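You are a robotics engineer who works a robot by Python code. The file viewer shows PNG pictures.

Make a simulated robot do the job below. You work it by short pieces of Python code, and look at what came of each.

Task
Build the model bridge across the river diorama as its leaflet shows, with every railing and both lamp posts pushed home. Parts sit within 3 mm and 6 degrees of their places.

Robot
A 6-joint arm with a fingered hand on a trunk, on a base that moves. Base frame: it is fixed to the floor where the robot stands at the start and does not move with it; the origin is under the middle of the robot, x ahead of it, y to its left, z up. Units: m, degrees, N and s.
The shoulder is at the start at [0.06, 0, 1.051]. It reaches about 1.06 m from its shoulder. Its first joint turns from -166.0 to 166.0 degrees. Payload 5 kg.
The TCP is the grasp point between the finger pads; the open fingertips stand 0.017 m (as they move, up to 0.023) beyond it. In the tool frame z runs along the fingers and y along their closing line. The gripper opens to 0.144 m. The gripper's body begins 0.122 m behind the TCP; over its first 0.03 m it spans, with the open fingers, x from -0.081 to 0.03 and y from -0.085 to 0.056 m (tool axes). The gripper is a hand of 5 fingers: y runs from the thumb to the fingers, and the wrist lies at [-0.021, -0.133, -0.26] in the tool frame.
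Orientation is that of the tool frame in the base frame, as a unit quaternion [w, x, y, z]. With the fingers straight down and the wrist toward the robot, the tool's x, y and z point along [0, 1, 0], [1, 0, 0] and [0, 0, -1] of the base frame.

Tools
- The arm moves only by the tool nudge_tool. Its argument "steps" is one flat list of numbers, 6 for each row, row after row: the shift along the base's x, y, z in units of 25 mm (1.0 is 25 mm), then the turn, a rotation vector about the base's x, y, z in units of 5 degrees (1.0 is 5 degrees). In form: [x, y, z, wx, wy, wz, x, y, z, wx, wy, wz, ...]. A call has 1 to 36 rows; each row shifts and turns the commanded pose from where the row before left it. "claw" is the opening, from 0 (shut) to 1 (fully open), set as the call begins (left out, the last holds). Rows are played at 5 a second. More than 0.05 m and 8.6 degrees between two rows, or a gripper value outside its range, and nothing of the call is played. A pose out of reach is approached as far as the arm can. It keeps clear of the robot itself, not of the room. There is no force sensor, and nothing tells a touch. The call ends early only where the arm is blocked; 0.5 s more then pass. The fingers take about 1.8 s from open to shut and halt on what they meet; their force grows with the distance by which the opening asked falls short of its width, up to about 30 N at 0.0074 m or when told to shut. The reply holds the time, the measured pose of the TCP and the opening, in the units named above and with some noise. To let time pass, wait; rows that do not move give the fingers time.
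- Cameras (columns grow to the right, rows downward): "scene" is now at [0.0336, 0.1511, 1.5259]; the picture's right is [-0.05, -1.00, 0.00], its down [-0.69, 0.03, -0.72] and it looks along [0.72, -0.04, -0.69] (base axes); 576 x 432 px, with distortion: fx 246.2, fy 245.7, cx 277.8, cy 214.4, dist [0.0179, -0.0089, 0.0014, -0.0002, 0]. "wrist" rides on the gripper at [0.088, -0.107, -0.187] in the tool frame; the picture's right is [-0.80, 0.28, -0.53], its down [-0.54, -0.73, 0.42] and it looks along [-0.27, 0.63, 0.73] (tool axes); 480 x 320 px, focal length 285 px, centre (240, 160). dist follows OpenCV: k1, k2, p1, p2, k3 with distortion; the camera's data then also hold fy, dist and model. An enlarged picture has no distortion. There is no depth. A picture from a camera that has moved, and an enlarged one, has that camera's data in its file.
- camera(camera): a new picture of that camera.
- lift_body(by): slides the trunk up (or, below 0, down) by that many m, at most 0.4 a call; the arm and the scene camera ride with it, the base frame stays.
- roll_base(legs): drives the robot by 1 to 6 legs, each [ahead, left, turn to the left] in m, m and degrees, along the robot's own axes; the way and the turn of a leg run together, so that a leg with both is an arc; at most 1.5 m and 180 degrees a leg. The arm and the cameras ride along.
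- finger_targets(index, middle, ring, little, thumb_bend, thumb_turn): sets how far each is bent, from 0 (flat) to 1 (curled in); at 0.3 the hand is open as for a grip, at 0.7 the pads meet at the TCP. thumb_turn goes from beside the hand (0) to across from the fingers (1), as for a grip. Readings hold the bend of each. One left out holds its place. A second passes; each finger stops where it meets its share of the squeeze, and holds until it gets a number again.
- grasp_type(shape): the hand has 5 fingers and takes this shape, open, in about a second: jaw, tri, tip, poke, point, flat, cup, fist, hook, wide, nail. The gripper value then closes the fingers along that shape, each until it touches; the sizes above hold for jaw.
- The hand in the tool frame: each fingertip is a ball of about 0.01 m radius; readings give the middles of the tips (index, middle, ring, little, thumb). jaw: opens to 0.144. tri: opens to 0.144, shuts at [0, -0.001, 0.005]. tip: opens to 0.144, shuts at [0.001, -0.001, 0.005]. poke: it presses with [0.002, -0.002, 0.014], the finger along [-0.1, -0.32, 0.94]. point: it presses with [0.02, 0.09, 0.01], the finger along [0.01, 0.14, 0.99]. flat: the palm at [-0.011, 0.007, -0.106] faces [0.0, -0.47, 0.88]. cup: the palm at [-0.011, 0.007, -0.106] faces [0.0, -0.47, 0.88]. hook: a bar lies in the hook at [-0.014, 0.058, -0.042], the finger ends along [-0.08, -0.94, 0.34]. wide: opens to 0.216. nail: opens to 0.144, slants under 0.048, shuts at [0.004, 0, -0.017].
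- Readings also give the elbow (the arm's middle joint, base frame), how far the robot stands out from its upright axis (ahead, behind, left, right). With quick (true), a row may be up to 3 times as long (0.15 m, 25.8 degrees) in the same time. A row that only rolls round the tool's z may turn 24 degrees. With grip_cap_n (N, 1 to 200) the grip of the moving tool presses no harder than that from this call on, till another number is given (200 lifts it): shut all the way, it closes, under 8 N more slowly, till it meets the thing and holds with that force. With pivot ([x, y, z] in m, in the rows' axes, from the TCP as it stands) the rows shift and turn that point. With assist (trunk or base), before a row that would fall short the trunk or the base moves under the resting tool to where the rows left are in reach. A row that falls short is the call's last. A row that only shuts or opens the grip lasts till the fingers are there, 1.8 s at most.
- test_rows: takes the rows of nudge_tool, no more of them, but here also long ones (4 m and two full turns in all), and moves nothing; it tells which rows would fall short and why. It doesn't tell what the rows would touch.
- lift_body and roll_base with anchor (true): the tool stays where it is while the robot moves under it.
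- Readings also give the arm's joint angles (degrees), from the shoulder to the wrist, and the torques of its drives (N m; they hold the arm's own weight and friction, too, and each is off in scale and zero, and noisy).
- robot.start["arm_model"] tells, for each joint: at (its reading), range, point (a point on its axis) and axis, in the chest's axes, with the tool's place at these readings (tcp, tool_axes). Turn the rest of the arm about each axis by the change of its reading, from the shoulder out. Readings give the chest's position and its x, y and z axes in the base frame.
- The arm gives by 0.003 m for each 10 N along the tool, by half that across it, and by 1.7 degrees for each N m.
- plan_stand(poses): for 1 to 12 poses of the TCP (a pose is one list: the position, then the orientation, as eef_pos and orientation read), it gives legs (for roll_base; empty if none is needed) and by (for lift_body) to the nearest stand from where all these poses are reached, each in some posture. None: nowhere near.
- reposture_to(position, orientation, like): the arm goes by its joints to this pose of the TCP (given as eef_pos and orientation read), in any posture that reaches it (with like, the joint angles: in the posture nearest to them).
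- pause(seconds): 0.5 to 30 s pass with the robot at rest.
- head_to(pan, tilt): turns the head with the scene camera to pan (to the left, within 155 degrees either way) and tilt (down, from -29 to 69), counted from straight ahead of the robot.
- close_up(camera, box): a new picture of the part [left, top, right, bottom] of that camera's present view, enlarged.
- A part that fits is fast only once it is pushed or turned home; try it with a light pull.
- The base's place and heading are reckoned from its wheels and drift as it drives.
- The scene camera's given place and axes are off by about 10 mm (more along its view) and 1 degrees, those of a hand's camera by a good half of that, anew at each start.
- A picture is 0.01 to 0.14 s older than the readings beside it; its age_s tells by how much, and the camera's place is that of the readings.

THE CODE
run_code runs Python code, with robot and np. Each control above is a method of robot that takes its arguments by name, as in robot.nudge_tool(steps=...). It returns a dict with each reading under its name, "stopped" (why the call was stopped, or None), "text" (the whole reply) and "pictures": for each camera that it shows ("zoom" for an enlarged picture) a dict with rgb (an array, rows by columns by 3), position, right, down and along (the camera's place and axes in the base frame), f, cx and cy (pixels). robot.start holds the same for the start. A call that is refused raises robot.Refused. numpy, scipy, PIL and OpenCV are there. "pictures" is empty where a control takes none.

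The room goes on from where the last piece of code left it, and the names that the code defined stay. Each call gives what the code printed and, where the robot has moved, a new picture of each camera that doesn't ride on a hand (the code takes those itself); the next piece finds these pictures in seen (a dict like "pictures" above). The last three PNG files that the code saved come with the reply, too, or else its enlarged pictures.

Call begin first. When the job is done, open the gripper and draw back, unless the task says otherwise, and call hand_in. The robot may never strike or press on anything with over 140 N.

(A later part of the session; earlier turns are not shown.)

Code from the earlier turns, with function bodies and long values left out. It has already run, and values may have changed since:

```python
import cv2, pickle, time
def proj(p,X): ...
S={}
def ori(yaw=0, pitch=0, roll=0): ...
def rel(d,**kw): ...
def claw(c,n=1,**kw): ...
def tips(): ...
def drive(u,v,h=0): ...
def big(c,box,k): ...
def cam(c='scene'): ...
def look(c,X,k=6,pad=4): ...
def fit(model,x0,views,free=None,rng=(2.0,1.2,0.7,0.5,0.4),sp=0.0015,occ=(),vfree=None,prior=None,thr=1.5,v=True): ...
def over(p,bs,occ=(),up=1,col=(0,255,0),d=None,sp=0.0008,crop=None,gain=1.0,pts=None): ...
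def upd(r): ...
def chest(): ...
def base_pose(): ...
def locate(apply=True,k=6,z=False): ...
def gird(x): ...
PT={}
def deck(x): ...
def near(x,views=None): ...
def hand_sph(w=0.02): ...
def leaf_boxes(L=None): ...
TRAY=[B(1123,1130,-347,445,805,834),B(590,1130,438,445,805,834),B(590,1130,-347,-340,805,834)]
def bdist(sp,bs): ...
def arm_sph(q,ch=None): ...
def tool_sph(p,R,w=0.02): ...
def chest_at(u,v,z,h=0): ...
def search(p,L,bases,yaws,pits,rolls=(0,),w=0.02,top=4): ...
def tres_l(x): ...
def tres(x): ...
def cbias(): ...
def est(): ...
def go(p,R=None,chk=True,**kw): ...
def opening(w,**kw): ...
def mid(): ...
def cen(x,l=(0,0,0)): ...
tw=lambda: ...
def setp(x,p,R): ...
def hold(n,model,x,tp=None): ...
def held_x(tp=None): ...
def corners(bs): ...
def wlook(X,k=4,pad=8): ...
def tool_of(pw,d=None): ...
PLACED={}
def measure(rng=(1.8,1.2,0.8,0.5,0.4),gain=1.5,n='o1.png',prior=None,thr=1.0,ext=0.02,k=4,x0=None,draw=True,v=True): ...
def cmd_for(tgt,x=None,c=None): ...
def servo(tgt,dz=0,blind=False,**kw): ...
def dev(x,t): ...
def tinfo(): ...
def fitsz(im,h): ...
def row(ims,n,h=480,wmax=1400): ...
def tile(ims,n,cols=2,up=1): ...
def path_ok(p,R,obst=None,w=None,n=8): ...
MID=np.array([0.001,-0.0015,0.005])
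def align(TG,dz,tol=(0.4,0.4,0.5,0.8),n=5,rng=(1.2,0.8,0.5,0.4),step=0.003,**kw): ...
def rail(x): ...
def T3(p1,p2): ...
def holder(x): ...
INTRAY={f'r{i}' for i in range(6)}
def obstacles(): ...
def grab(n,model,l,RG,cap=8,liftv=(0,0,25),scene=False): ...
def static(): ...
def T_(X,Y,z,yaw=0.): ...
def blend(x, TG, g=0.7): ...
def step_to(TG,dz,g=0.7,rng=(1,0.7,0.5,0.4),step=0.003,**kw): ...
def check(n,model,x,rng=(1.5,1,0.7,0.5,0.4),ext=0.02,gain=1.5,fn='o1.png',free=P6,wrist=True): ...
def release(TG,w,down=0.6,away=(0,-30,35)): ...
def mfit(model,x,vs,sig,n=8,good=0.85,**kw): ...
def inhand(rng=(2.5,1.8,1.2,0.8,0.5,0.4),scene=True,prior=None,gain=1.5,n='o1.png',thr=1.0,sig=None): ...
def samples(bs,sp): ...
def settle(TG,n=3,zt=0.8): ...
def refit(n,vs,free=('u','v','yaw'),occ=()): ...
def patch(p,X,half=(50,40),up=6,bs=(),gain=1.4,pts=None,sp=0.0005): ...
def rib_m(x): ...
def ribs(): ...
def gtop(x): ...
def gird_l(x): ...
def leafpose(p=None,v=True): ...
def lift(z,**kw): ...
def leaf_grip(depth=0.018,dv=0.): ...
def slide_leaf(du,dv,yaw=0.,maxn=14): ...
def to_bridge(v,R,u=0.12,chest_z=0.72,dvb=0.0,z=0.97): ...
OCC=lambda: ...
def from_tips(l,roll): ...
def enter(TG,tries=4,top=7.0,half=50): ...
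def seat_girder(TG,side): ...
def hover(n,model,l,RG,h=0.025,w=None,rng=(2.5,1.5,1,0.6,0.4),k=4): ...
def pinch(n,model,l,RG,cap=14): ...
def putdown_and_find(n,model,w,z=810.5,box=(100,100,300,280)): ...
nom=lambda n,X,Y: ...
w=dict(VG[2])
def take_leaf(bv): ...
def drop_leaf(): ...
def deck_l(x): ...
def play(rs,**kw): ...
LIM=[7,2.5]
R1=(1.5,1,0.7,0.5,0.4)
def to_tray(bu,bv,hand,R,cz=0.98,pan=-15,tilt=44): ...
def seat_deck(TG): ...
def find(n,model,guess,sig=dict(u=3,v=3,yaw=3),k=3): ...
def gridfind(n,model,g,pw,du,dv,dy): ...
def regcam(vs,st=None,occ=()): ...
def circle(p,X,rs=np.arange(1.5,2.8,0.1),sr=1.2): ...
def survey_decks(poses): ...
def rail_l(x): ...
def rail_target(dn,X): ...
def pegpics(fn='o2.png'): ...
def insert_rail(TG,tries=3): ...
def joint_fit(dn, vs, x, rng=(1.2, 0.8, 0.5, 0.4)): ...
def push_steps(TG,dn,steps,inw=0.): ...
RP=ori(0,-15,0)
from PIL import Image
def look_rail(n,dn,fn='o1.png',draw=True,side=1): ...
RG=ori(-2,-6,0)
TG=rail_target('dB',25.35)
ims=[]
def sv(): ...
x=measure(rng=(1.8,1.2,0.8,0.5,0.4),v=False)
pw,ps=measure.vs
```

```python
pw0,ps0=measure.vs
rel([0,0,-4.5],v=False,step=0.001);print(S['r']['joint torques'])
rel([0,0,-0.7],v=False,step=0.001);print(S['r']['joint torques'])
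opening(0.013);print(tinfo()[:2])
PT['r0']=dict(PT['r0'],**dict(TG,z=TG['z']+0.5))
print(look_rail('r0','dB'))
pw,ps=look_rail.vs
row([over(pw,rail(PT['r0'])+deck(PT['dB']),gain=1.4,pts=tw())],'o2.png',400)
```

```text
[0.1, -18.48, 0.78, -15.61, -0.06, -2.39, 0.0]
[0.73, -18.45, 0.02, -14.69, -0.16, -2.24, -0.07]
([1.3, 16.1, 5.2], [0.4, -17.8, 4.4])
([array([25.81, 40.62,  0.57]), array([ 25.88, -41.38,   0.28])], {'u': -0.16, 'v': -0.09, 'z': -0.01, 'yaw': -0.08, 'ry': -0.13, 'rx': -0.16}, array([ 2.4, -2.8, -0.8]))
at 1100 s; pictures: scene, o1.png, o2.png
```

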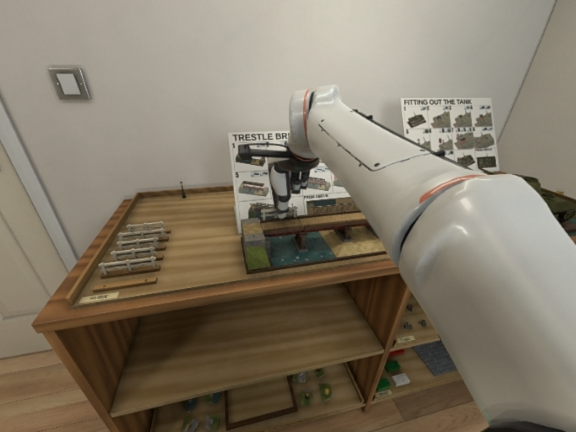

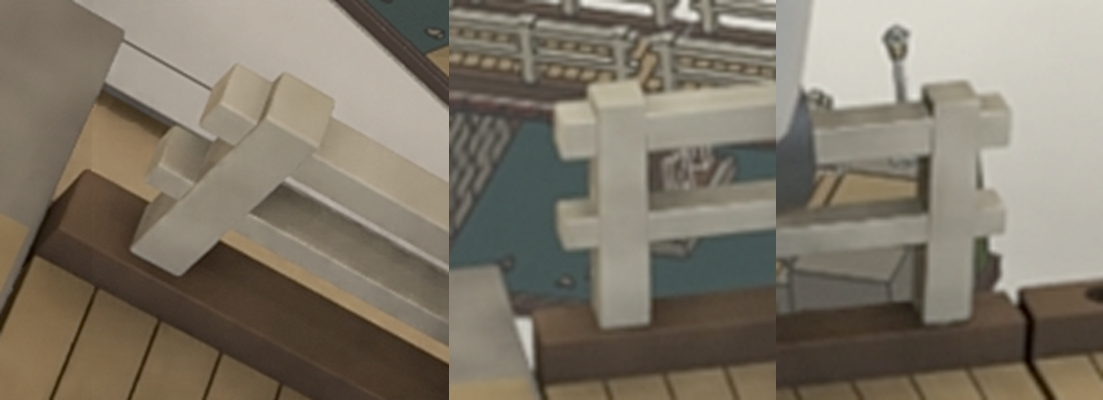

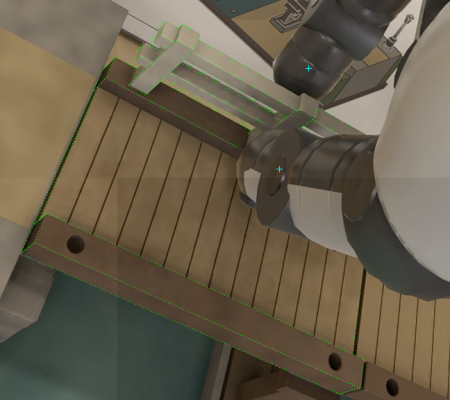

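```python
p_,R_=tool_of(pw);t=tips();mid=p_+R_@((t[0]+t[4])/2);G=cen(PT['r0'],(0.45,0,25));print((G-mid)*1000, 'with MID',(G-p_-R_@MID)*1000)
rel([0,0,1.0],v=False)
r=claw(0,grip_cap_n=8);hold('r0',rail,PT['r0']);print(tinfo()[:2])
print(look_rail('r0','dB'))
ims=[]
for dz in (1.5,1.5):
    r=rel([0,0,dz],v=False,step=0.001)
    pw=wlook(corners(rail(PT['r0'])),4);ps=look('scene',corners(rail(PT['r0'])+deck(PT['dB'])),6,pad=6)
    ims+= [patch(pw,cen(PT['r0'],(0,41,8)),(110,110),2),patch(ps,cen(PT['r0'],(0,-41,8)),(45,55),4)]
row(ims,'o2.png',300)
```

```text
[0.4835 0.639  4.6575] with MID [1.0965 0.4686 4.9407]
([2.2, 10.6, 5.0], [0.5, -11.1, 3.7])
([array([25.82, 40.71,  1.09]), array([ 26.01, -41.29,   0.68])], {'u': -0.26, 'v': -0.13, 'z': 0.78, 'yaw': -0.01, 'ry': 0.8, 'rx': -0.09}, array([ 1.2, -2.6,  0.1]))
at 1104 s; pictures: scene, o1.png, o2.png
```

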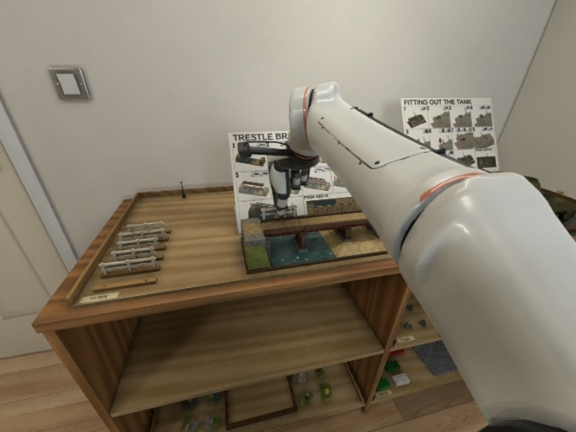

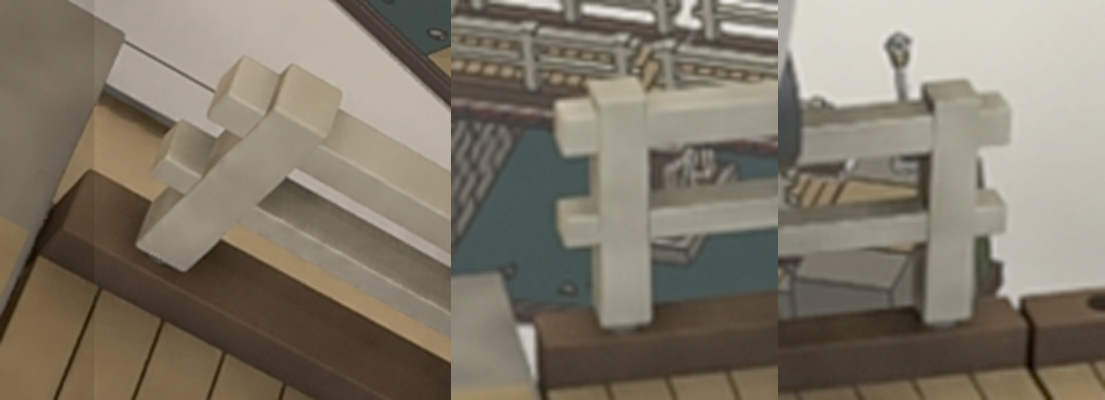

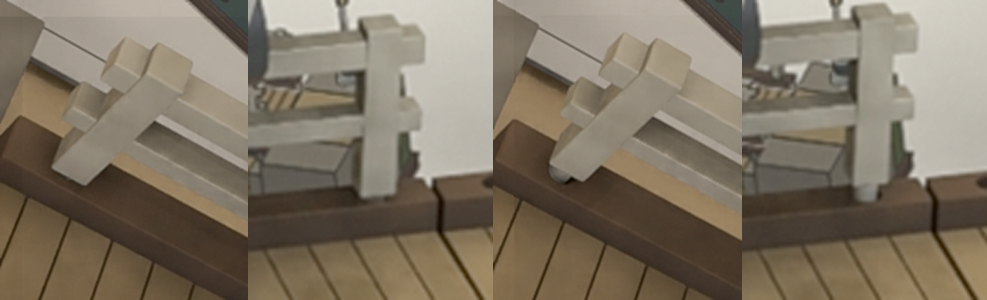

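```python
LIM[0]=7;LIM[1]=2.5
rel([0,0,-3.3],v=False,step=0.001);print(S['r']['joint torques'])
rel([-0.5,0,-1.8],v=False,step=0.001);print(S['r']['joint torques'])
rel([0.3,0,1.0],v=False,step=0.001)
opening(0.013)
rel([0,0,10],step=0.003,v=False);rel([0,0,15],step=0.006,v=False);rel([0,-20,20],step=0.01,v=False)
print(look_rail('r0','dB'))
refit('dB',look_rail.vs,occ=rail(PT['r0']));TG=rail_target('dB',25.35);PT['r0']=dict(PT['r0'],**dict(TG,z=TG['z']+0.5));PLACED['r0']=(rail,PT['r0']);print(list(PLACED),INTRAY)
```

```text
[0.42, -21.88, 0.69, -16.09, 0.05, -2.83, 0.06]
[-0.31, -18.67, 0.41, -14.95, -0.04, -2.25, 0.08]
([array([24.84, 40.4 ,  1.38]), array([ 25.41, -41.59,   0.14])], {'u': -0.05, 'v': 0.23, 'z': -0.08, 'yaw': -0.12, 'ry': 0.06, 'rx': -0.65}, array([ 2.7, -3.1, -3.2]))
{'u': '688.77±0.04', 'v': '-9.09±0.05', 'yaw': '0.23±0.05'} n 4623 inl 0.82
['tA', 'tB', 'g5', 'g4', 'g3', 'g6', 'g2', 'g1', 'dL', 'dA', 'dB', 'r0'] {'r4', 'r5', 'r3', 'r1', 'r2'}
at 1111 s; pictures: scene, o1.png
```

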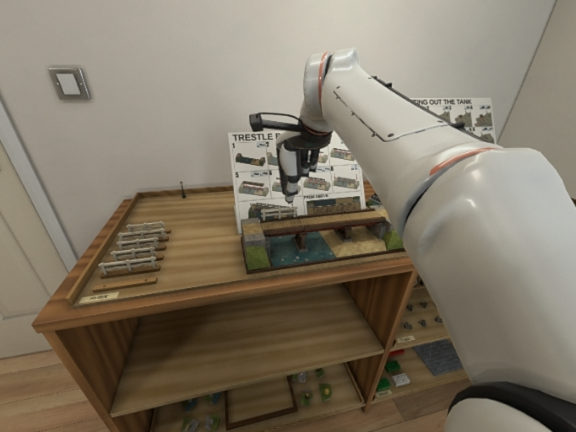

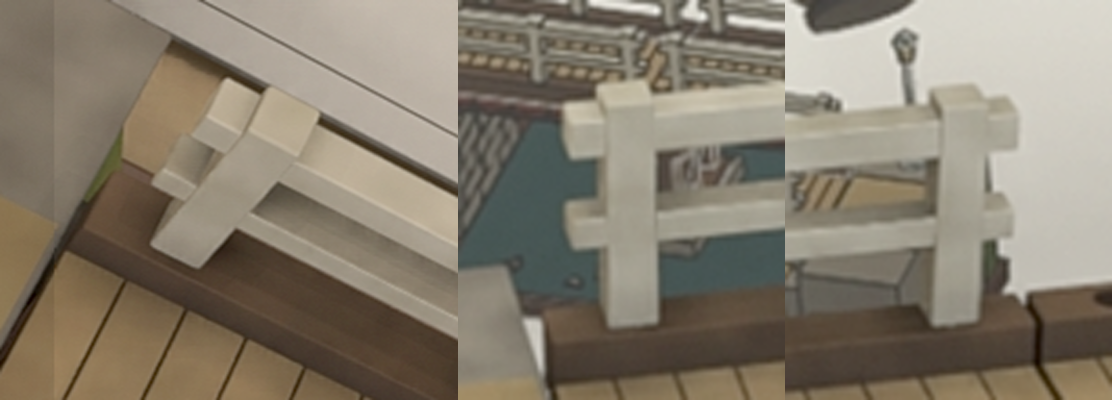

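```python
print([ (b.min(0).round(3).tolist(),b.max(0).round(3).tolist()) if isinstance(b,np.ndarray) else b for b in TRAY][:6])
go([0.68,-0.03,1.0],ori(0,-6,0),v=False)
drive(-0.12,-0.03)
for p,R in (([0.46,-0.05,0.95],ori(0,-25,0)),([0.50,-0.05,0.83],ori(0,-38,0))): print(path_ok(p,R))
```

```text
[{'c': array([1.1265, 0.049 , 0.8195]), 'h': array([0.0035, 0.396 , 0.0145]), 'R': array([[1., 0., 0.],
       [0., 1., 0.],
       [0., 0., 1.]]), 'use': 'all'}, {'c': array([0.86  , 0.4415, 0.8195]), 'h': array([0.27  , 0.0035, 0.0145]), 'R': array([[1., 0., 0.],
       [0., 1., 0.],
       [0., 0., 1.]]), 'use': 'all'}, {'c': array([ 0.86  , -0.3435,  0.8195]), 'h': array([0.27  , 0.0035, 0.0145]), 'R': array([[1., 0., 0.],
       [0., 1., 0.],
       [0., 0., 1.]]), 'use': 'all'}]
Traceback (most recent call last):
  File "code148", line 2, in <module>
    go([0.68,-0.03,1.0],ori(0,-6,0),v=False)
                        ~~~^^^^^^^^
  File "code9", line 28, in ori
    return Rot.from_euler('z',yaw,degrees=True).as_matrix()@R0@Rot.from_euler('x',pitch,degrees=True).as_matrix()@Rot.from_euler('y',roll,degrees=True).as_matrix()
           ~~~~~~~~~~~~~~~~~~~~~~~~~~~~~~~~~~~~~~~~~~~~~~~~^~~
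ValueError: matmul: Input operand 1 does not have enough dimensions (has 0, gufunc core with signature (n?,k),(k,m?)->(n?,m?) requires 1)
at 1111 s; pictures: none, as the robot has not moved
```

```python
R0=np.array([[0.,1,0],[1,0,0],[0,0,-1]]);print(np.abs(ori(0,-15,0)-RP).max(),np.abs(ori(-2,-6,0)-RG).max())
go([0.68,-0.03,1.0],ori(0,-6,0),v=False)
drive(-0.12,-0.03)
for p,R in (([0.46,-0.05,0.95],ori(0,-25,0)),([0.50,-0.05,0.83],ori(0,-38,0))): print(path_ok(p,R))
```

```text
0.0 0.0
base [-0.1237 -0.0301 -0.4442] None tcp [ 0.4363 -0.0508  1.0007]
(np.True_, 'clear 181 mm, min|J6| 39, q=[  8. -24.   0. 110.   3.  39. -24.]')
(False, 'IK fails at 1.00 q=[   7.  -22.    0.  133.  125.   11. -133.] e=0.0')
at 1114 s; pictures: scene
```

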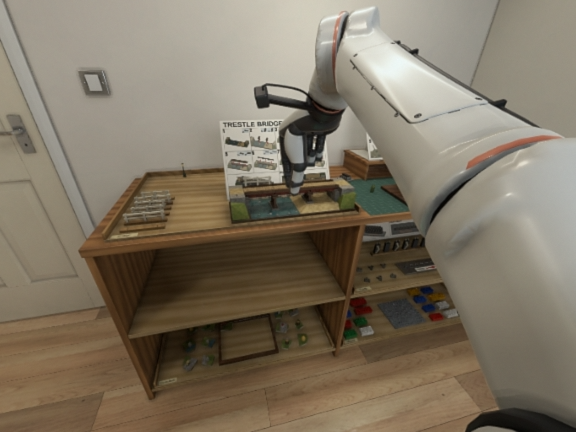

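```python
lift(0.60)
Rv=ori(0,-28,0)
print(path_ok([0.44,-0.05,0.88],Rv));go([0.44,-0.05,0.88],Rv,astep=3)
print(path_ok([0.51,-0.05,0.795],Rv));go([0.51,-0.05,0.795],Rv,step=0.01)
w=cam('wrist');print(w['position']);Image.fromarray(w['rgb']).save('o0.png')
pw=big('wrist',[*(proj(w,corners(rail(PT['r0']))).min(0)-10),*(proj(w,corners(rail(PT['r0']))).max(0)+14)],6)
Image.fromarray(pw['rgb']).resize((pw['rgb'].shape[1]*3//2,pw['rgb'].shape[0]*3//2),Image.BICUBIC).save('o1.png')
```

```text
chest z 0.6012 tcp [ 0.4347 -0.0503  0.8801]
(np.True_, 'clear 176 mm, min|J6| 43, q=[  8. -28.   0. 107.   2.  43. -25.]')
t: 1117.7
eef_pos: [0.4391, 0.0214, 0.8812]
orientation: [0.127, 0.635, 0.747, 0.15]
grip_width: 0.0151
shape: tip
bend: [0.66, 0.93, 0.95, 0.96, 0.66, 1.0]
fingertips: [[0.0013, 0.0156, 0.005], [-0.0115, -0.0048, -0.067], [-0.0353, -0.0097, -0.0787], [-0.0517, -0.0115, -0.0879], [0.0, -0.018, 0.004
Traceback (most recent call last):
  File "code150", line 3, in <module>
    print(path_ok([0.44,-0.05,0.88],Rv));go([0.44,-0.05,0.88],Rv,astep=3)
                                         ~~^^^^^^^^^^^^^^^^^^^^^^^^^^^^^^
  File "code33", line 25, in go
    r=move(np.array(p)+b[:3]/1000,rv(np.radians(b[3:]))@R,**kw)
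  File "code14", line 17, in move
    r=play(rows(C['p'],C['R'],p,R,step,astep),**kw)
  File "code103", line 11, in play
    print(r['text'][:300]);after_base();raise RuntimeError(f"move not as commanded: {r['stopped']} err {e.round(1)}")
                                        ^^^^^^^^^^^^^^^^^^^^^^^^^^^^^^^^^^^^^^^^^^^^^^^^^^^^^^^^^^^^^^^^^^^^^^^^^^^^^
RuntimeError: move not as commanded: None err [ 0.8  1.4 -1.2 -0.1 -5.3  0.4]
at 1118 s; pictures: scene
```

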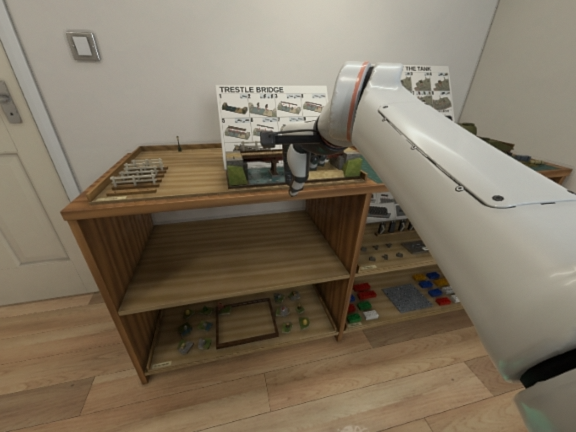

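```python
print(S['r']['text'][-700:])
go([0.44,-0.05,0.88],Rv,astep=1.5)
print(path_ok([0.51,-0.05,0.795],Rv));go([0.51,-0.05,0.795],Rv,step=0.01)
w=cam('wrist');print(w['position']);Image.fromarray(w['rgb']).save('o0.png')
pw=big('wrist',[*(proj(w,corners(rail(PT['r0']))).min(0)-10),*(proj(w,corners(rail(PT['r0']))).max(0)+14)],6)
Image.fromarray(pw['rgb']).resize((pw['rgb'].shape[1]*3//2,pw['rgb'].shape[0]*3//2),Image.BICUBIC).save('o1.png')
```

```text
ape: tip
bend: [0.66, 0.93, 0.95, 0.96, 0.66, 1.0]
fingertips: [[0.0013, 0.0156, 0.005], [-0.0115, -0.0048, -0.067], [-0.0353, -0.0097, -0.0787], [-0.0517, -0.0115, -0.0879], [0.0, -0.018, 0.0043]]
joint angles: [7.7, -24.1, 0.0, 101.4, -3.7, 51.1, -24.4]
joint torques: [0.31, -13.16, 0.76, -16.8, 0.31, -3.0, 0.05]
elbow: [-0.1679, -0.0475, 0.942]
joints allow a turn about the tool's z of: [0.0, -100.0]
trunk travel left (down, up): [-0.01, 0.58]
robot x, y, heading: [-0.1194, -0.0541, 9.4]
stands out: [0.607, 0.319, 0.319, 0.319]
chest position: [-0.1183, -0.0533, 0.6011]
chest axes: [[0.9869, 0.1611, -0.0002], [-0.1611, 0.9869, -0.0004], [0.0001, 0.0004, 1.0]]
head pan, tilt: [-13.1, 28.0]
t: 1118.6
eef_pos: [0.4392, 0.0215, 0.8811]
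orientation: [0.126, 0.635, 0.748, 0.149]
grip_width: 0.0151
shape: tip
bend: [0.66, 0.93, 0.95, 0.96, 0.66, 1.0]
fingertips: [[0.0013, 0.0156, 0.005], [-0.0115, -0.0048, -0.067], [-0.0353, -0.0097, -0.0787], [-0.0517, -0.0115, -0.0879], [0.0, -0.018, 0.00
Traceback (most recent call last):
  File "code151", line 2, in <module>
    go([0.44,-0.05,0.88],Rv,astep=1.5)
    ~~^^^^^^^^^^^^^^^^^^^^^^^^^^^^^^^^
  File "code33", line 25, in go
    r=move(np.array(p)+b[:3]/1000,rv(np.radians(b[3:]))@R,**kw)
  File "code14", line 17, in move
    r=play(rows(C['p'],C['R'],p,R,step,astep),**kw)
  File "code103", line 11, in play
    print(r['text'][:300]);after_base();raise RuntimeError(f"move not as commanded: {r['stopped']} err {e.round(1)}")
                                        ^^^^^^^^^^^^^^^^^^^^^^^^^^^^^^^^^^^^^^^^^^^^^^^^^^^^^^^^^^^^^^^^^^^^^^^^^^^^^
RuntimeError: move not as commanded: None err [ 0.7  1.3 -1.1 -0.1 -5.5  0.4]
at 1119 s; pictures: scene
```

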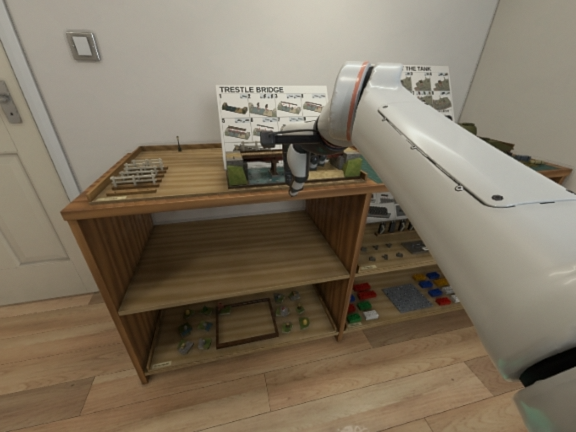

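```python
Rv=ori(0,-23,0)
print(path_ok([0.50,-0.05,0.86],Rv));go([0.50,-0.05,0.86],Rv,step=0.012)
Rv=ori(0,-26,0)
print(path_ok([0.52,-0.05,0.79],Rv));go([0.52,-0.05,0.79],Rv,step=0.01,astep=1)
w=cam('wrist');print(w['position']);Image.fromarray(w['rgb']).save('o0.png')
pw=big('wrist',[*(proj(w,corners(rail(PT['r0']))).min(0)-10),*(proj(w,corners(rail(PT['r0']))).max(0)+14)],6)
Image.fromarray(pw['rgb']).resize((pw['rgb'].shape[1]*3//2,pw['rgb'].shape[0]*3//2),Image.BICUBIC).save('o1.png')
```

```text
(np.True_, 'clear 129 mm, min|J6| 45, q=[  6. -16.   0.  98.  -2.  45. -22.]')
at [ 0.501  -0.0496  0.8589] err [-1.  -0.4  1.1] [ 0.1  0.3 -0.2] w 0.0151 q [6.4, -15.9, 0.0, 98.3, -1.4, 44.1, -23.0]
(np.True_, 'clear 115 mm, min|J6| 28, q=[  6. -16.   0. 110.   7.  28. -23.]')
at [ 0.5199 -0.0511  0.7888] err [-0.8  0.6  2.3] [ 0.1  0.2 -0.1] w 0.0151 q [6.1, -16.0, 0.0, 109.6, 6.9, 28.0, -22.8]
[0.3382 0.0379 0.9093]
at 1122 s; pictures: scene, o0.png, o1.png
```

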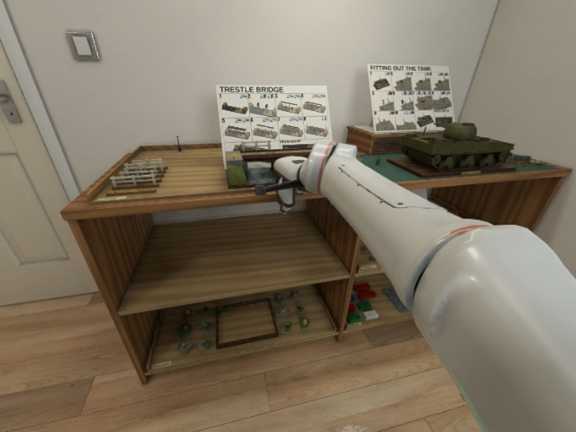

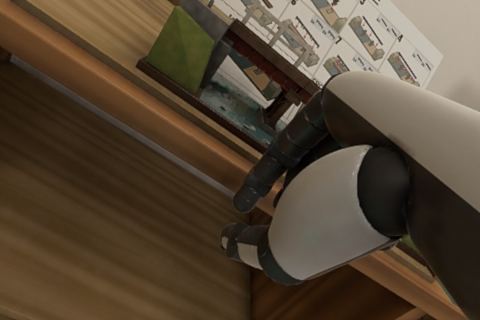

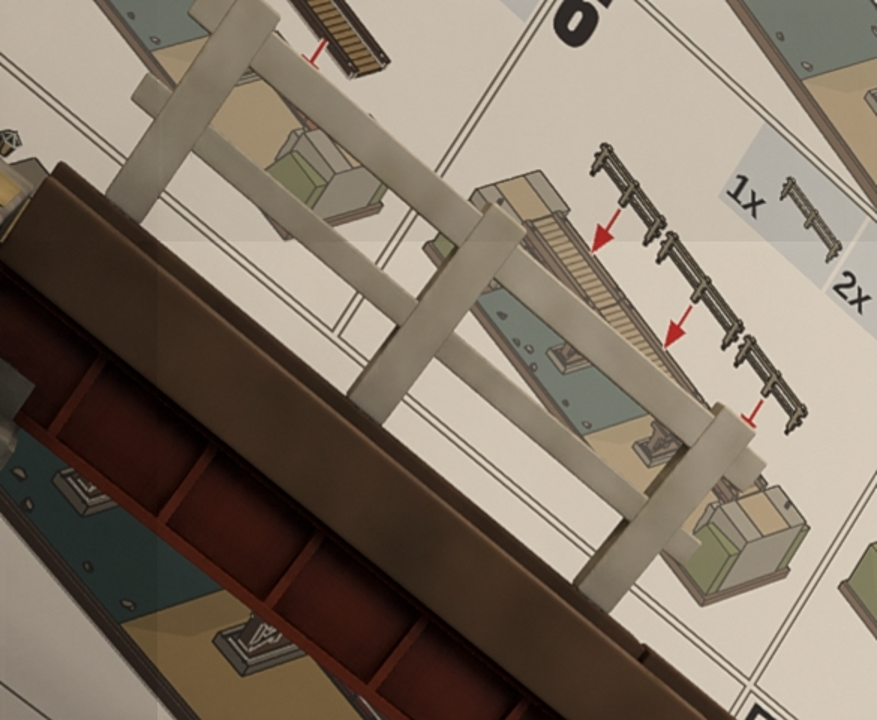

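```python
im=pw['rgb'];ims=[]
for (x,y) in ((122,208),(365,410),(595,597)):
    x=int(x/1.5);y=int(y/1.5);c=im[y-30:y+30,x-30:x+30].astype(float);ims.append(cv2.resize(np.clip((c/255)**0.7*290,0,255).astype(np.uint8),None,fx=6,fy=6,interpolation=cv2.INTER_CUBIC))
row(ims,'o1.png',360)
```

```text
at 1122 s; pictures: o1.png
```

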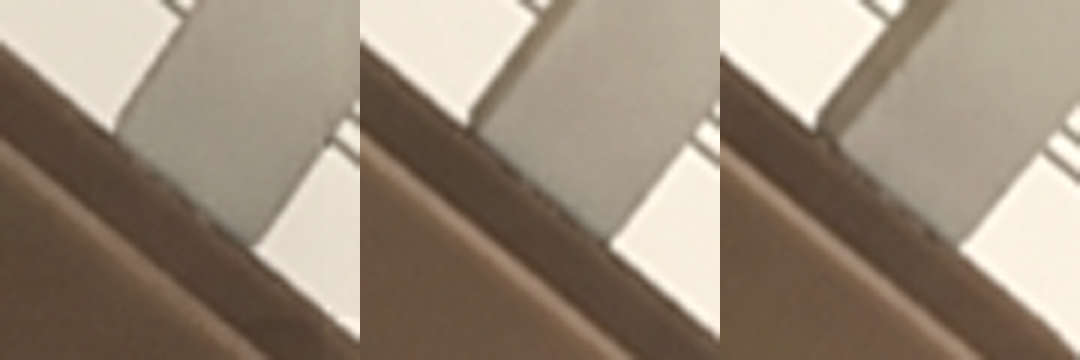

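```python
go([0.51,-0.05,0.87],ori(0,-20,0),step=0.012,astep=1.5,v=False)
lift(0.82)
go([0.47,-0.03,1.05],ori(0,0,0),astep=2.5,v=False)
def to_holders():
    bv=base_pose()[1]
    if abs(S['r']['grip_width']-0.013)>0.003: opening(0.013)
    go([0.60+base_pose()[0],bv,max(S['p'][2],1.0)],ori(0,0,0),v=False,astep=2.5)
    lift(0.82);drive(0.10,0.30);upd(robot.head_to(pan=-15,tilt=36))
    go([0.69,0.34,0.95],ori(0,-3,0),v=False);return locate()
to_holders();print(S['p'])
```

```text
chest z 0.8174 tcp [ 0.5095 -0.0503  1.0884]
chest z 0.8174 tcp [ 0.476  -0.0305  1.0504]
base [ 0.1027  0.2974 -0.4677] None tcp [0.7005 0.2984 1.0509]
{'u': '686.55±1.03', 'v': '-123.50±0.17', 'yaw': '-0.44±0.25'} n 591 inl 0.13
[0.6921 0.3385 0.9482]
at 1135 s; pictures: scene, 3318_zoom.png, 3319_zoom.png
```

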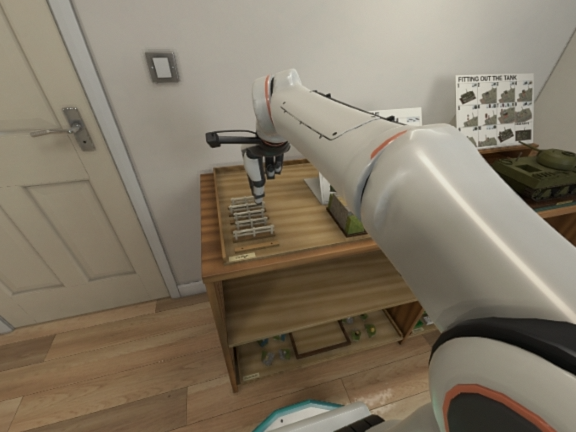

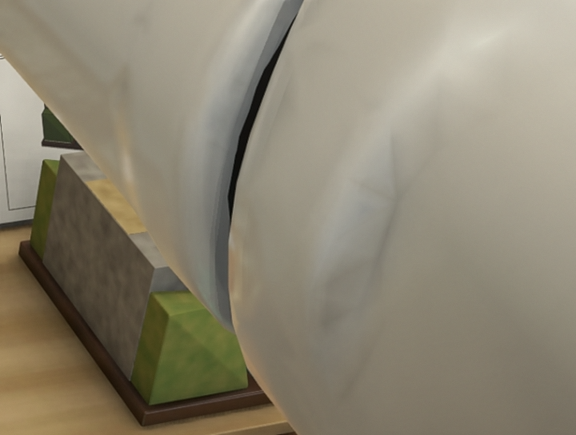

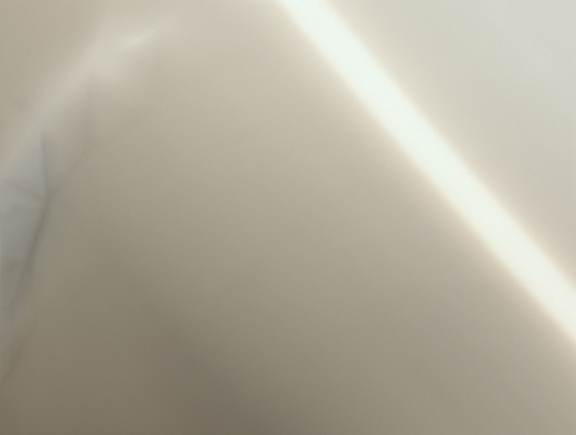

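```python
INTRAY.discard('r1')
q=hover('r1',rail,(0,0,25),ori(0,-3,0),h=0.026)
```

```text
hover r1 {'u': 0.24, 'v': 0.78, 'z': 0.0, 'yaw': -0.41, 'ry': 0.0, 'rx': 0.0} 0.9
at 1138 s; pictures: scene, o0.png
```

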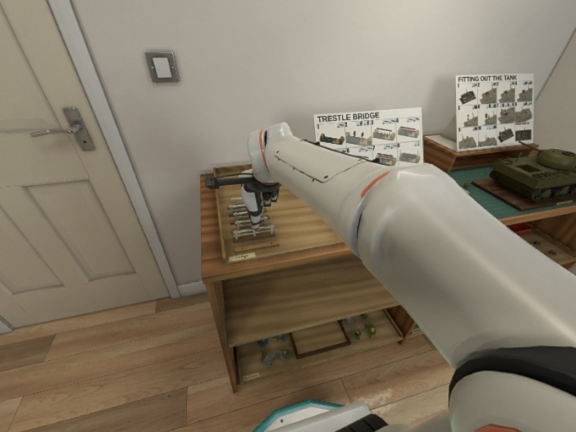

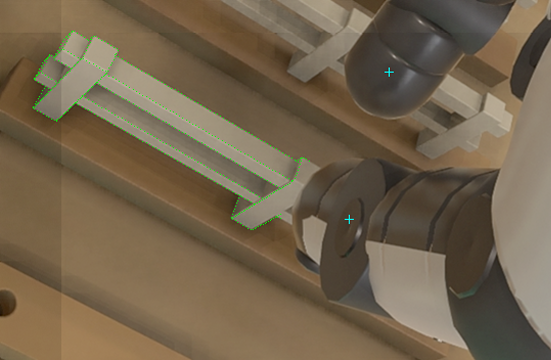

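```python
pinch('r1',rail,(0,0,25),ori(-2,-3,0))
rel([0,0,5],step=0.002,v=False);rel([0,0,8],step=0.003,v=False);rel([0,0,30],step=0.008,v=False)
x=inhand(n='o0.png');print(tinfo())
```

```text
width 0.0041 ([1.9, 9.7, 4.7], [-0.6, -11.4, 4.4])
inhand {'u': 679.0, 'v': 354.9, 'z': 862.7, 'yaw': 0.6, 'ry': 0.7, 'rx': -0.2} q 0.85
([1.9, 9.7, 4.7], [-0.6, -11.4, 4.4], array([180. ,  -3.6,  87.3]))
at 1146 s; pictures: scene, o0.png
```

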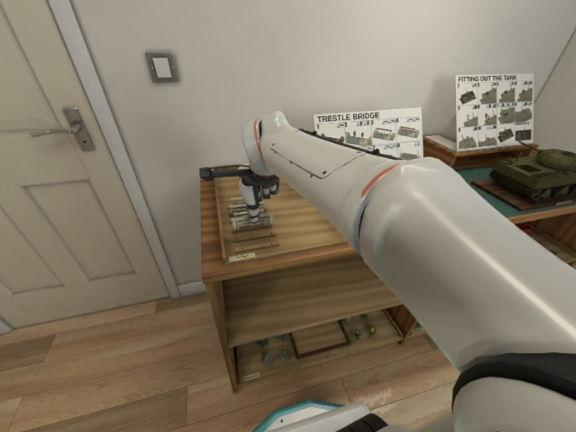

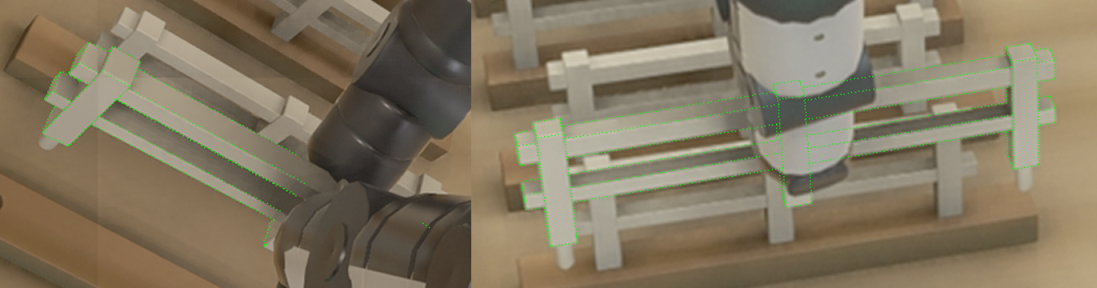

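```python
RG=ori(-2,-6,0)
go([0.66,0.33,0.98],RG,v=False)
to_bridge(-0.123,RG,z=0.98)
x=inhand(n='o0.png')
TG=rail_target('dL',25.35)
servo(TG,28,blind=True,step=0.008);x=measure();print(dev(x,TG))
```

```text
base [ 0.1217 -0.1265 -0.7343] None tcp [ 0.691  -0.1311  1.0019]
chest z 0.7219 tcp [ 0.6913 -0.1316  1.0019]
{'u': '689.36±0.14', 'v': '-127.89±0.06', 'yaw': '-0.32±0.05'} n 490 inl 0.84
inhand {'u': 697.0, 'v': -116.2, 'z': 947.8, 'yaw': 1.2, 'ry': -2.5, 'rx': -0.4} q 0.81
at [ 0.7148 -0.1254  0.9516] err [-0.  -1.5  2.5] [-0.2  0.   0. ] w 0.0048 q [1.9, -7.6, 0.0, 85.3, -20.3, 72.8, -19.3]
{'u': '715.28±0.13', 'v': '-123.78±0.06', 'z': '921.43±0.10', 'yaw': '-0.33±0.13', 'ry': '-0.38±0.25', 'rx': '-0.11±0.10'} n 4924 inl 0.8
  cam corr [[0.4, 0.0, -0.4], [-0.0, 0.3, 0.2]] q 0.77 inhand [ 1.4 -1.8 29.9] tool vis-cmd [ 0.4  1.5 -2.8]
{'u': 0.73, 'v': -1.0, 'z': 27.13, 'yaw': -0.24, 'ry': -0.38, 'rx': -0.11}
at 1157 s; pictures: scene, o0.png, o1.png
```

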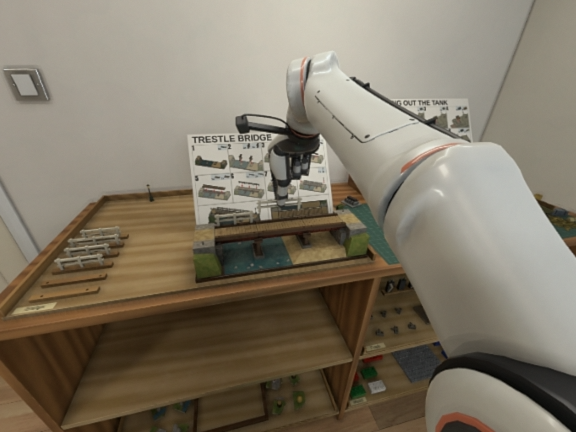

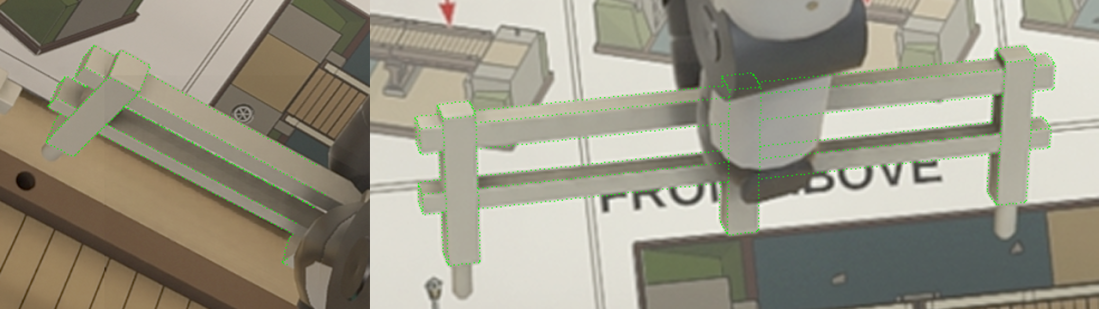

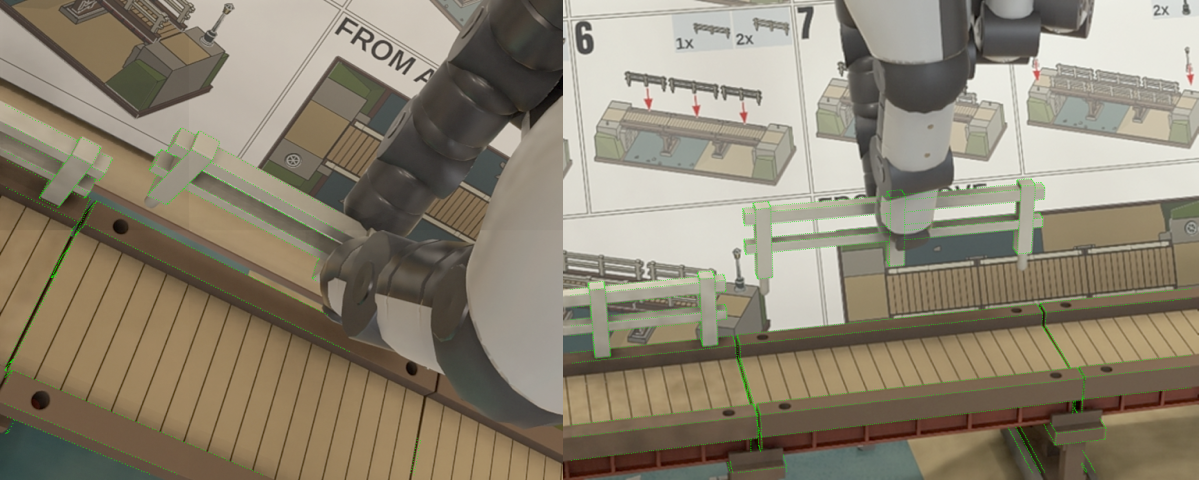

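```python
step_to(TG,15);step_to(TG,11,rng=R1)
refit('dL',measure.vs,occ=rail(measure.x));TG=rail_target('dL',25.35)
ok=insert_rail(TG);print(ok)
```

```text
15 {'u': 0.38, 'v': 0.13, 'z': 16.42, 'yaw': -0.84, 'ry': 0.39, 'rx': -0.28} ([2.1, 10.5, 5.0], [-0.5, -11.5, 3.8]) 0.8
11 {'u': 0.53, 'v': -0.6, 'z': 10.66, 'yaw': -0.62, 'ry': -0.06, 'rx': -0.21} ([2.1, 10.5, 5.0], [0.6, -11.2, 4.3]) 0.8
{'u': '688.95±0.06', 'v': '-122.17±0.05', 'yaw': '0.09±0.06'} n 3936 inl 0.82
10.3 {'u': -0.29, 'v': 0.05, 'z': 10.45, 'yaw': -0.04, 'ry': -0.13, 'rx': -0.12} ([2.1, 10.5, 5.0], [0.6, -11.2, 4.3]) 0.82
5.3 {'u': -0.71, 'v': 0.28, 'z': 5.13, 'yaw': -0.53, 'ry': -0.21, 'rx': -0.12} ([2.1, 10.5, 5.0], [0.6, -11.2, 4.3]) 0.8
True
at 1160 s; pictures: scene, o1.png
```

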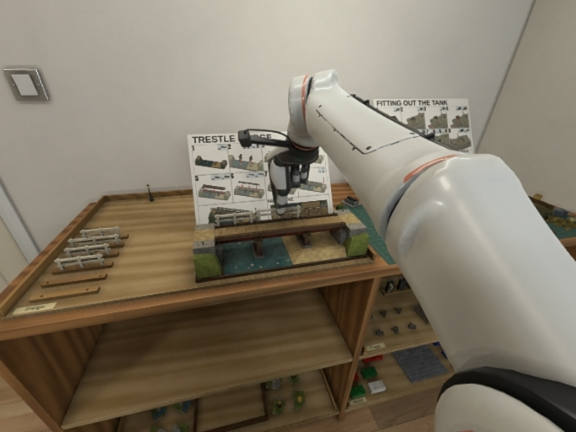

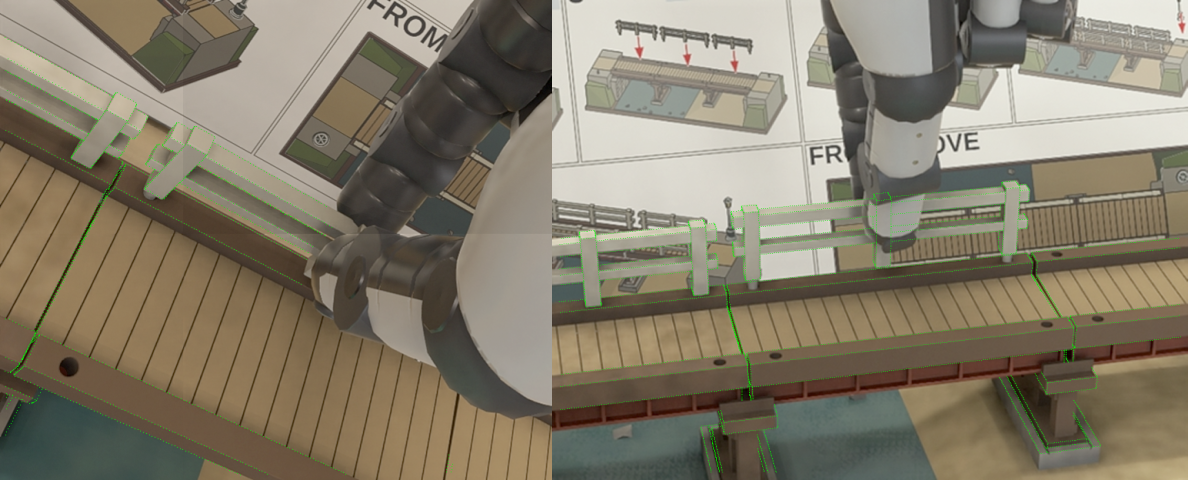

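```python
push_steps(TG,'dL',[1.5,1.5,1.5])
push_steps(TG,'dL',[1.5,1.5],inw=-0.3)
```

```text
feet [25.58 51.77  3.47] [ 25.38 -51.23   3.51] deck z,ry 0.19 0.17 give [ 0.7  2.4 -2.5] J2,4 -23.07 -16.24
feet [25.51 51.37  1.82] [ 25.09 -51.63   1.61] deck z,ry 0.38 -0.29 give [ 1.   1.8 -2.8] J2,4 -23.0 -16.51
feet [24.92 51.49  1.08] [ 24.74 -51.51   1.24] deck z,ry 0.25 -0.05 give [ 0.1  2.1 -1.6] J2,4 -22.86 -15.97
feet [25.23 51.39  0.82] [ 25.22 -51.61   0.88] deck z,ry 0.91 1.27 give [0.  1.8 0.2] J2,4 -20.44 -15.17
feet [24.96 51.53  1.  ] [ 24.96 -51.47   0.96] deck z,ry 0.63 0.93 give [0.5 2.1 0.9] J2,4 -19.18 -13.78
at 1163 s; pictures: scene, o1.png
```

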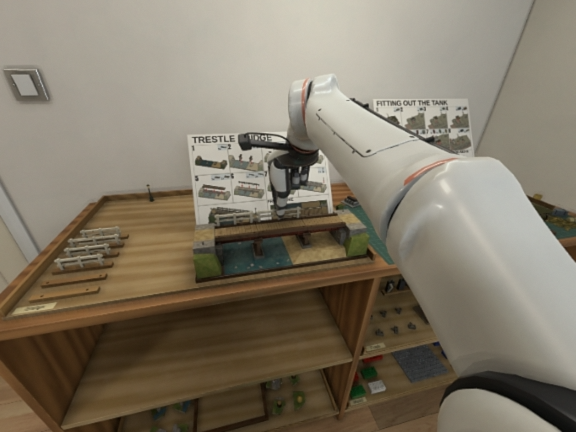

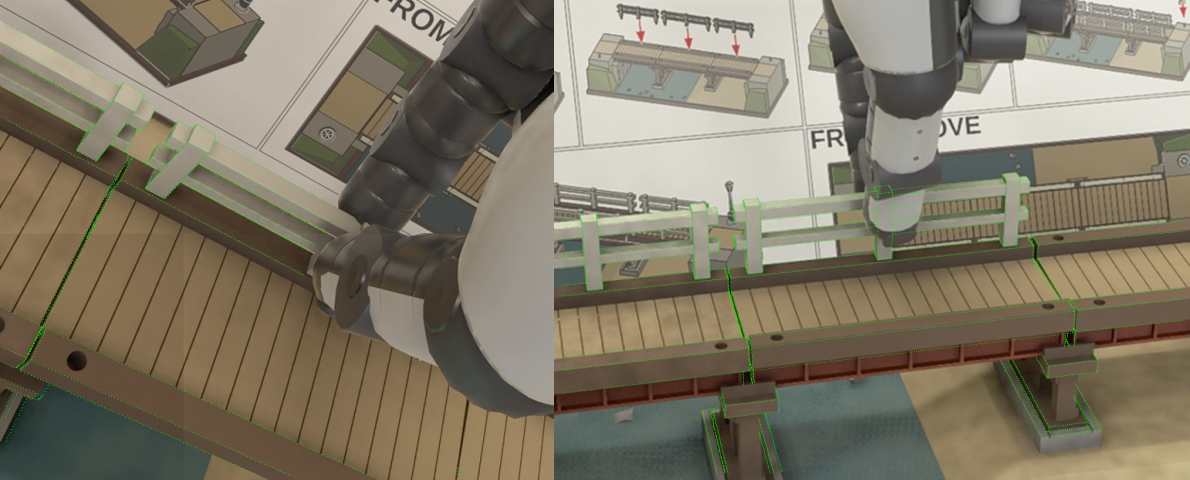

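```python
push_steps(TG,'dL',[1.5],inw=-0.5)
def finish_rail(n,dn,X,back,away=(0,-20,20)):
    rel(back,v=False,step=0.002);opening(0.013)
    PT[n]=dict(PT[n],**dict(rail_target(dn,X),z=894.8))
    rel([0,0,10],step=0.003,v=False);rel([0,0,12],step=0.006,v=False)
    print(look_rail(n,dn))
    refit(dn,look_rail.vs,occ=rail(PT[n]));PT[n]=dict(PT[n],**dict(rail_target(dn,X),z=894.8));PLACED[n]=(rail,PT[n])
finish_rail('r1','dL',25.35,[1.2,0,3.5])
```

```text
feet [24.85 51.57  1.05] [ 24.72 -51.43   1.08] deck z,ry 0.25 0.48 give [1.1 2.  1.6] J2,4 -17.78 -12.32
([array([25.32, 51.41,  0.58]), array([ 25.28, -51.59,   0.82])], {'u': -0.25, 'v': -0.06, 'z': 0.05, 'yaw': -0.08, 'ry': -0.04, 'rx': -0.21}, array([ 0.5,  2.3, -1.1]))
{'u': '688.72±0.06', 'v': '-122.39±0.05', 'yaw': '0.11±0.04'} n 4400 inl 0.8
at 1167 s; pictures: scene, o1.png
```

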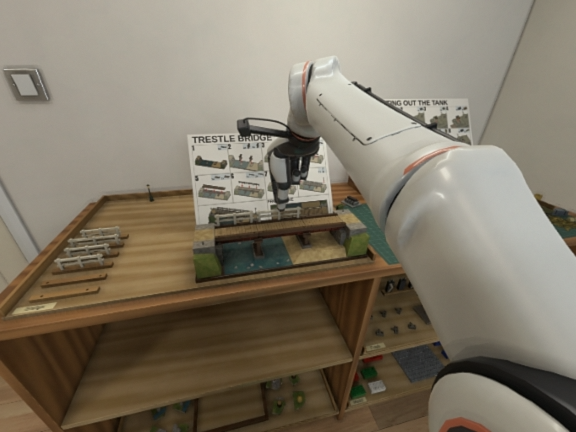

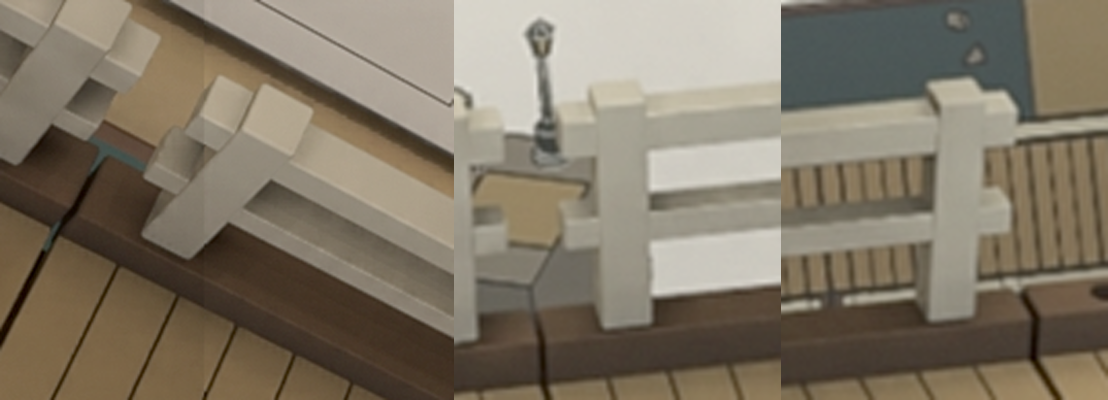

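```python
def fetch_rail(n):
    rel([0,0,25],step=0.012,v=False)
    bv=base_pose()[1]
    go([0.70,bv,1.0],ori(0,0,0),v=False,astep=2.5)
    lift(0.82);drive(max(0.10,PT[n]['u']/1000-0.62),0.30);upd(robot.head_to(pan=-15,tilt=36))
    if abs(S['r']['grip_width']-0.013)>0.003: opening(0.013)
    go([PT[n]['u']/1000,0.353,0.95],ori(0,-3,0),v=False)
    INTRAY.discard(n)
    return hover(n,rail,(0,0,25),ori(0,-3,0),h=0.026)
def grab_rail(n):
    pinch(n,rail,(0,0,25),ori(-2,-3,0))
    rel([0,0,5],step=0.002,v=False);rel([0,0,8],step=0.003,v=False);rel([0,0,30],step=0.008,v=False)
    x=inhand(n='o1.png');print(tinfo())
q=fetch_rail('r2')
```

```text
chest z 0.8176 tcp [ 0.6999 -0.1236  1.0966]
base [ 0.0995  0.3095 -0.3589] None tcp [0.6771 0.3102 1.0978]
hover r2 {'u': 0.04, 'v': 3.55, 'z': 0.0, 'yaw': -0.29, 'ry': 0.0, 'rx': 0.0} 0.95
at 1180 s; pictures: scene, o0.png
```

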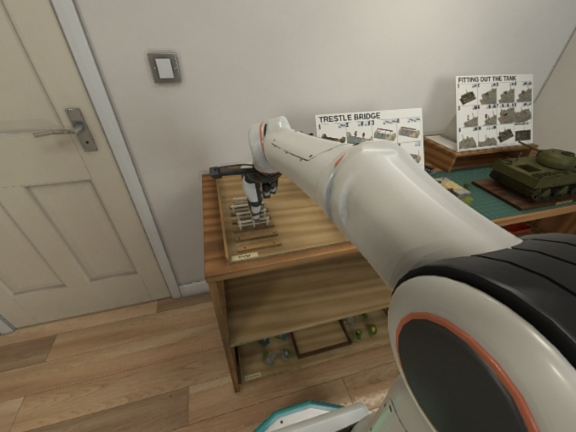

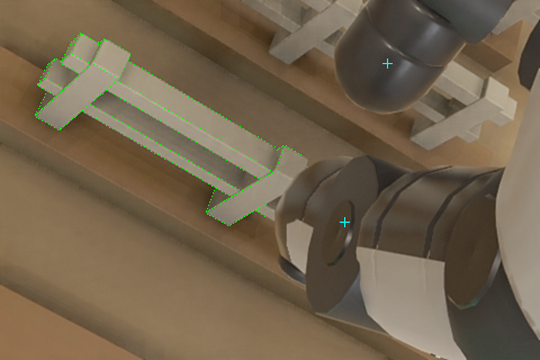

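```python
grab_rail('r2')
```

```text
width 0.003 ([3.4, 8.3, 6.7], [0.0, -12.3, 4.0])
inhand {'u': 720.4, 'v': 357.3, 'z': 862.0, 'yaw': 3.8, 'ry': 1.6, 'rx': 0.2} q 0.79
([3.4, 8.3, 6.7], [0.0, -12.3, 4.0], array([-179.7,   -4.7,   84.2]))
at 1187 s; pictures: scene, o1.png
```

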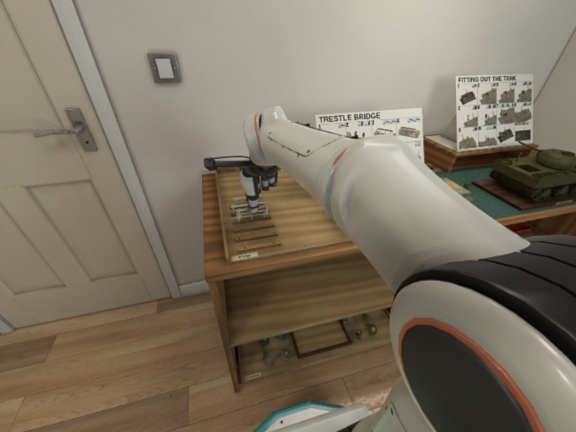

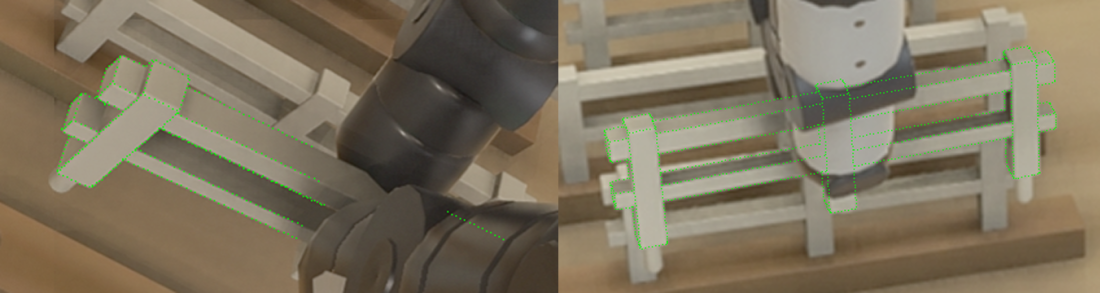

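```python
def carry_rail(n,dn,X,RG=None,z=0.98):
    global TG
    RG=ori(-2,-6,0) if RG is None else RG
    go([base_pose()[0]+0.58,0.33,0.98],RG,v=False)
    to_bridge(PT[dn]['v']/1000,RG,z=z)
    x=inhand(n='o0.png')
    TG=rail_target(dn,X)
    servo(TG,34,blind=True,step=0.008,astep=2);x=measure();print(dev(x,TG))
carry_rail('r2','dA',25.35)
```

```text
base [ 0.1171 -0.2428 -0.6255] None tcp [ 0.6861 -0.243   0.9999]
chest z 0.7187 tcp [ 0.6855 -0.2427  1.0001]
{'u': '686.00±0.14', 'v': '-122.50±0.05', 'yaw': '-0.13±0.05'} n 620 inl 0.87
inhand {'u': 698.8, 'v': -235.2, 'z': 949.2, 'yaw': 1.7, 'ry': -1.6, 'rx': 0.2} q 0.79
at [ 0.7157 -0.238   0.9589] err [-3.   0.9 -0.4] [-0.2 -0.2  0.2] w 0.0018 q [-0.1, -7.7, 0.0, 84.2, -23.7, 73.5, -16.0]
{'u': '715.11±0.16', 'v': '-236.73±0.07', 'z': '927.39±0.11', 'yaw': '-1.36±0.19', 'ry': '-0.01±0.29', 'rx': '-0.20±0.12'} n 4180 inl 0.82
  cam corr [[0.1, 0.1, -0.5], [-0.1, 0.4, 0.2]] q 0.79 inhand [ 1.1 -2.6 30.7] tool vis-cmd [ 2.6 -0.6 -0.3]
{'u': 1.01, 'v': -0.32, 'z': 33.09, 'yaw': -0.38, 'ry': -0.01, 'rx': -0.2}
at 1199 s; pictures: scene, o0.png, o1.png
```

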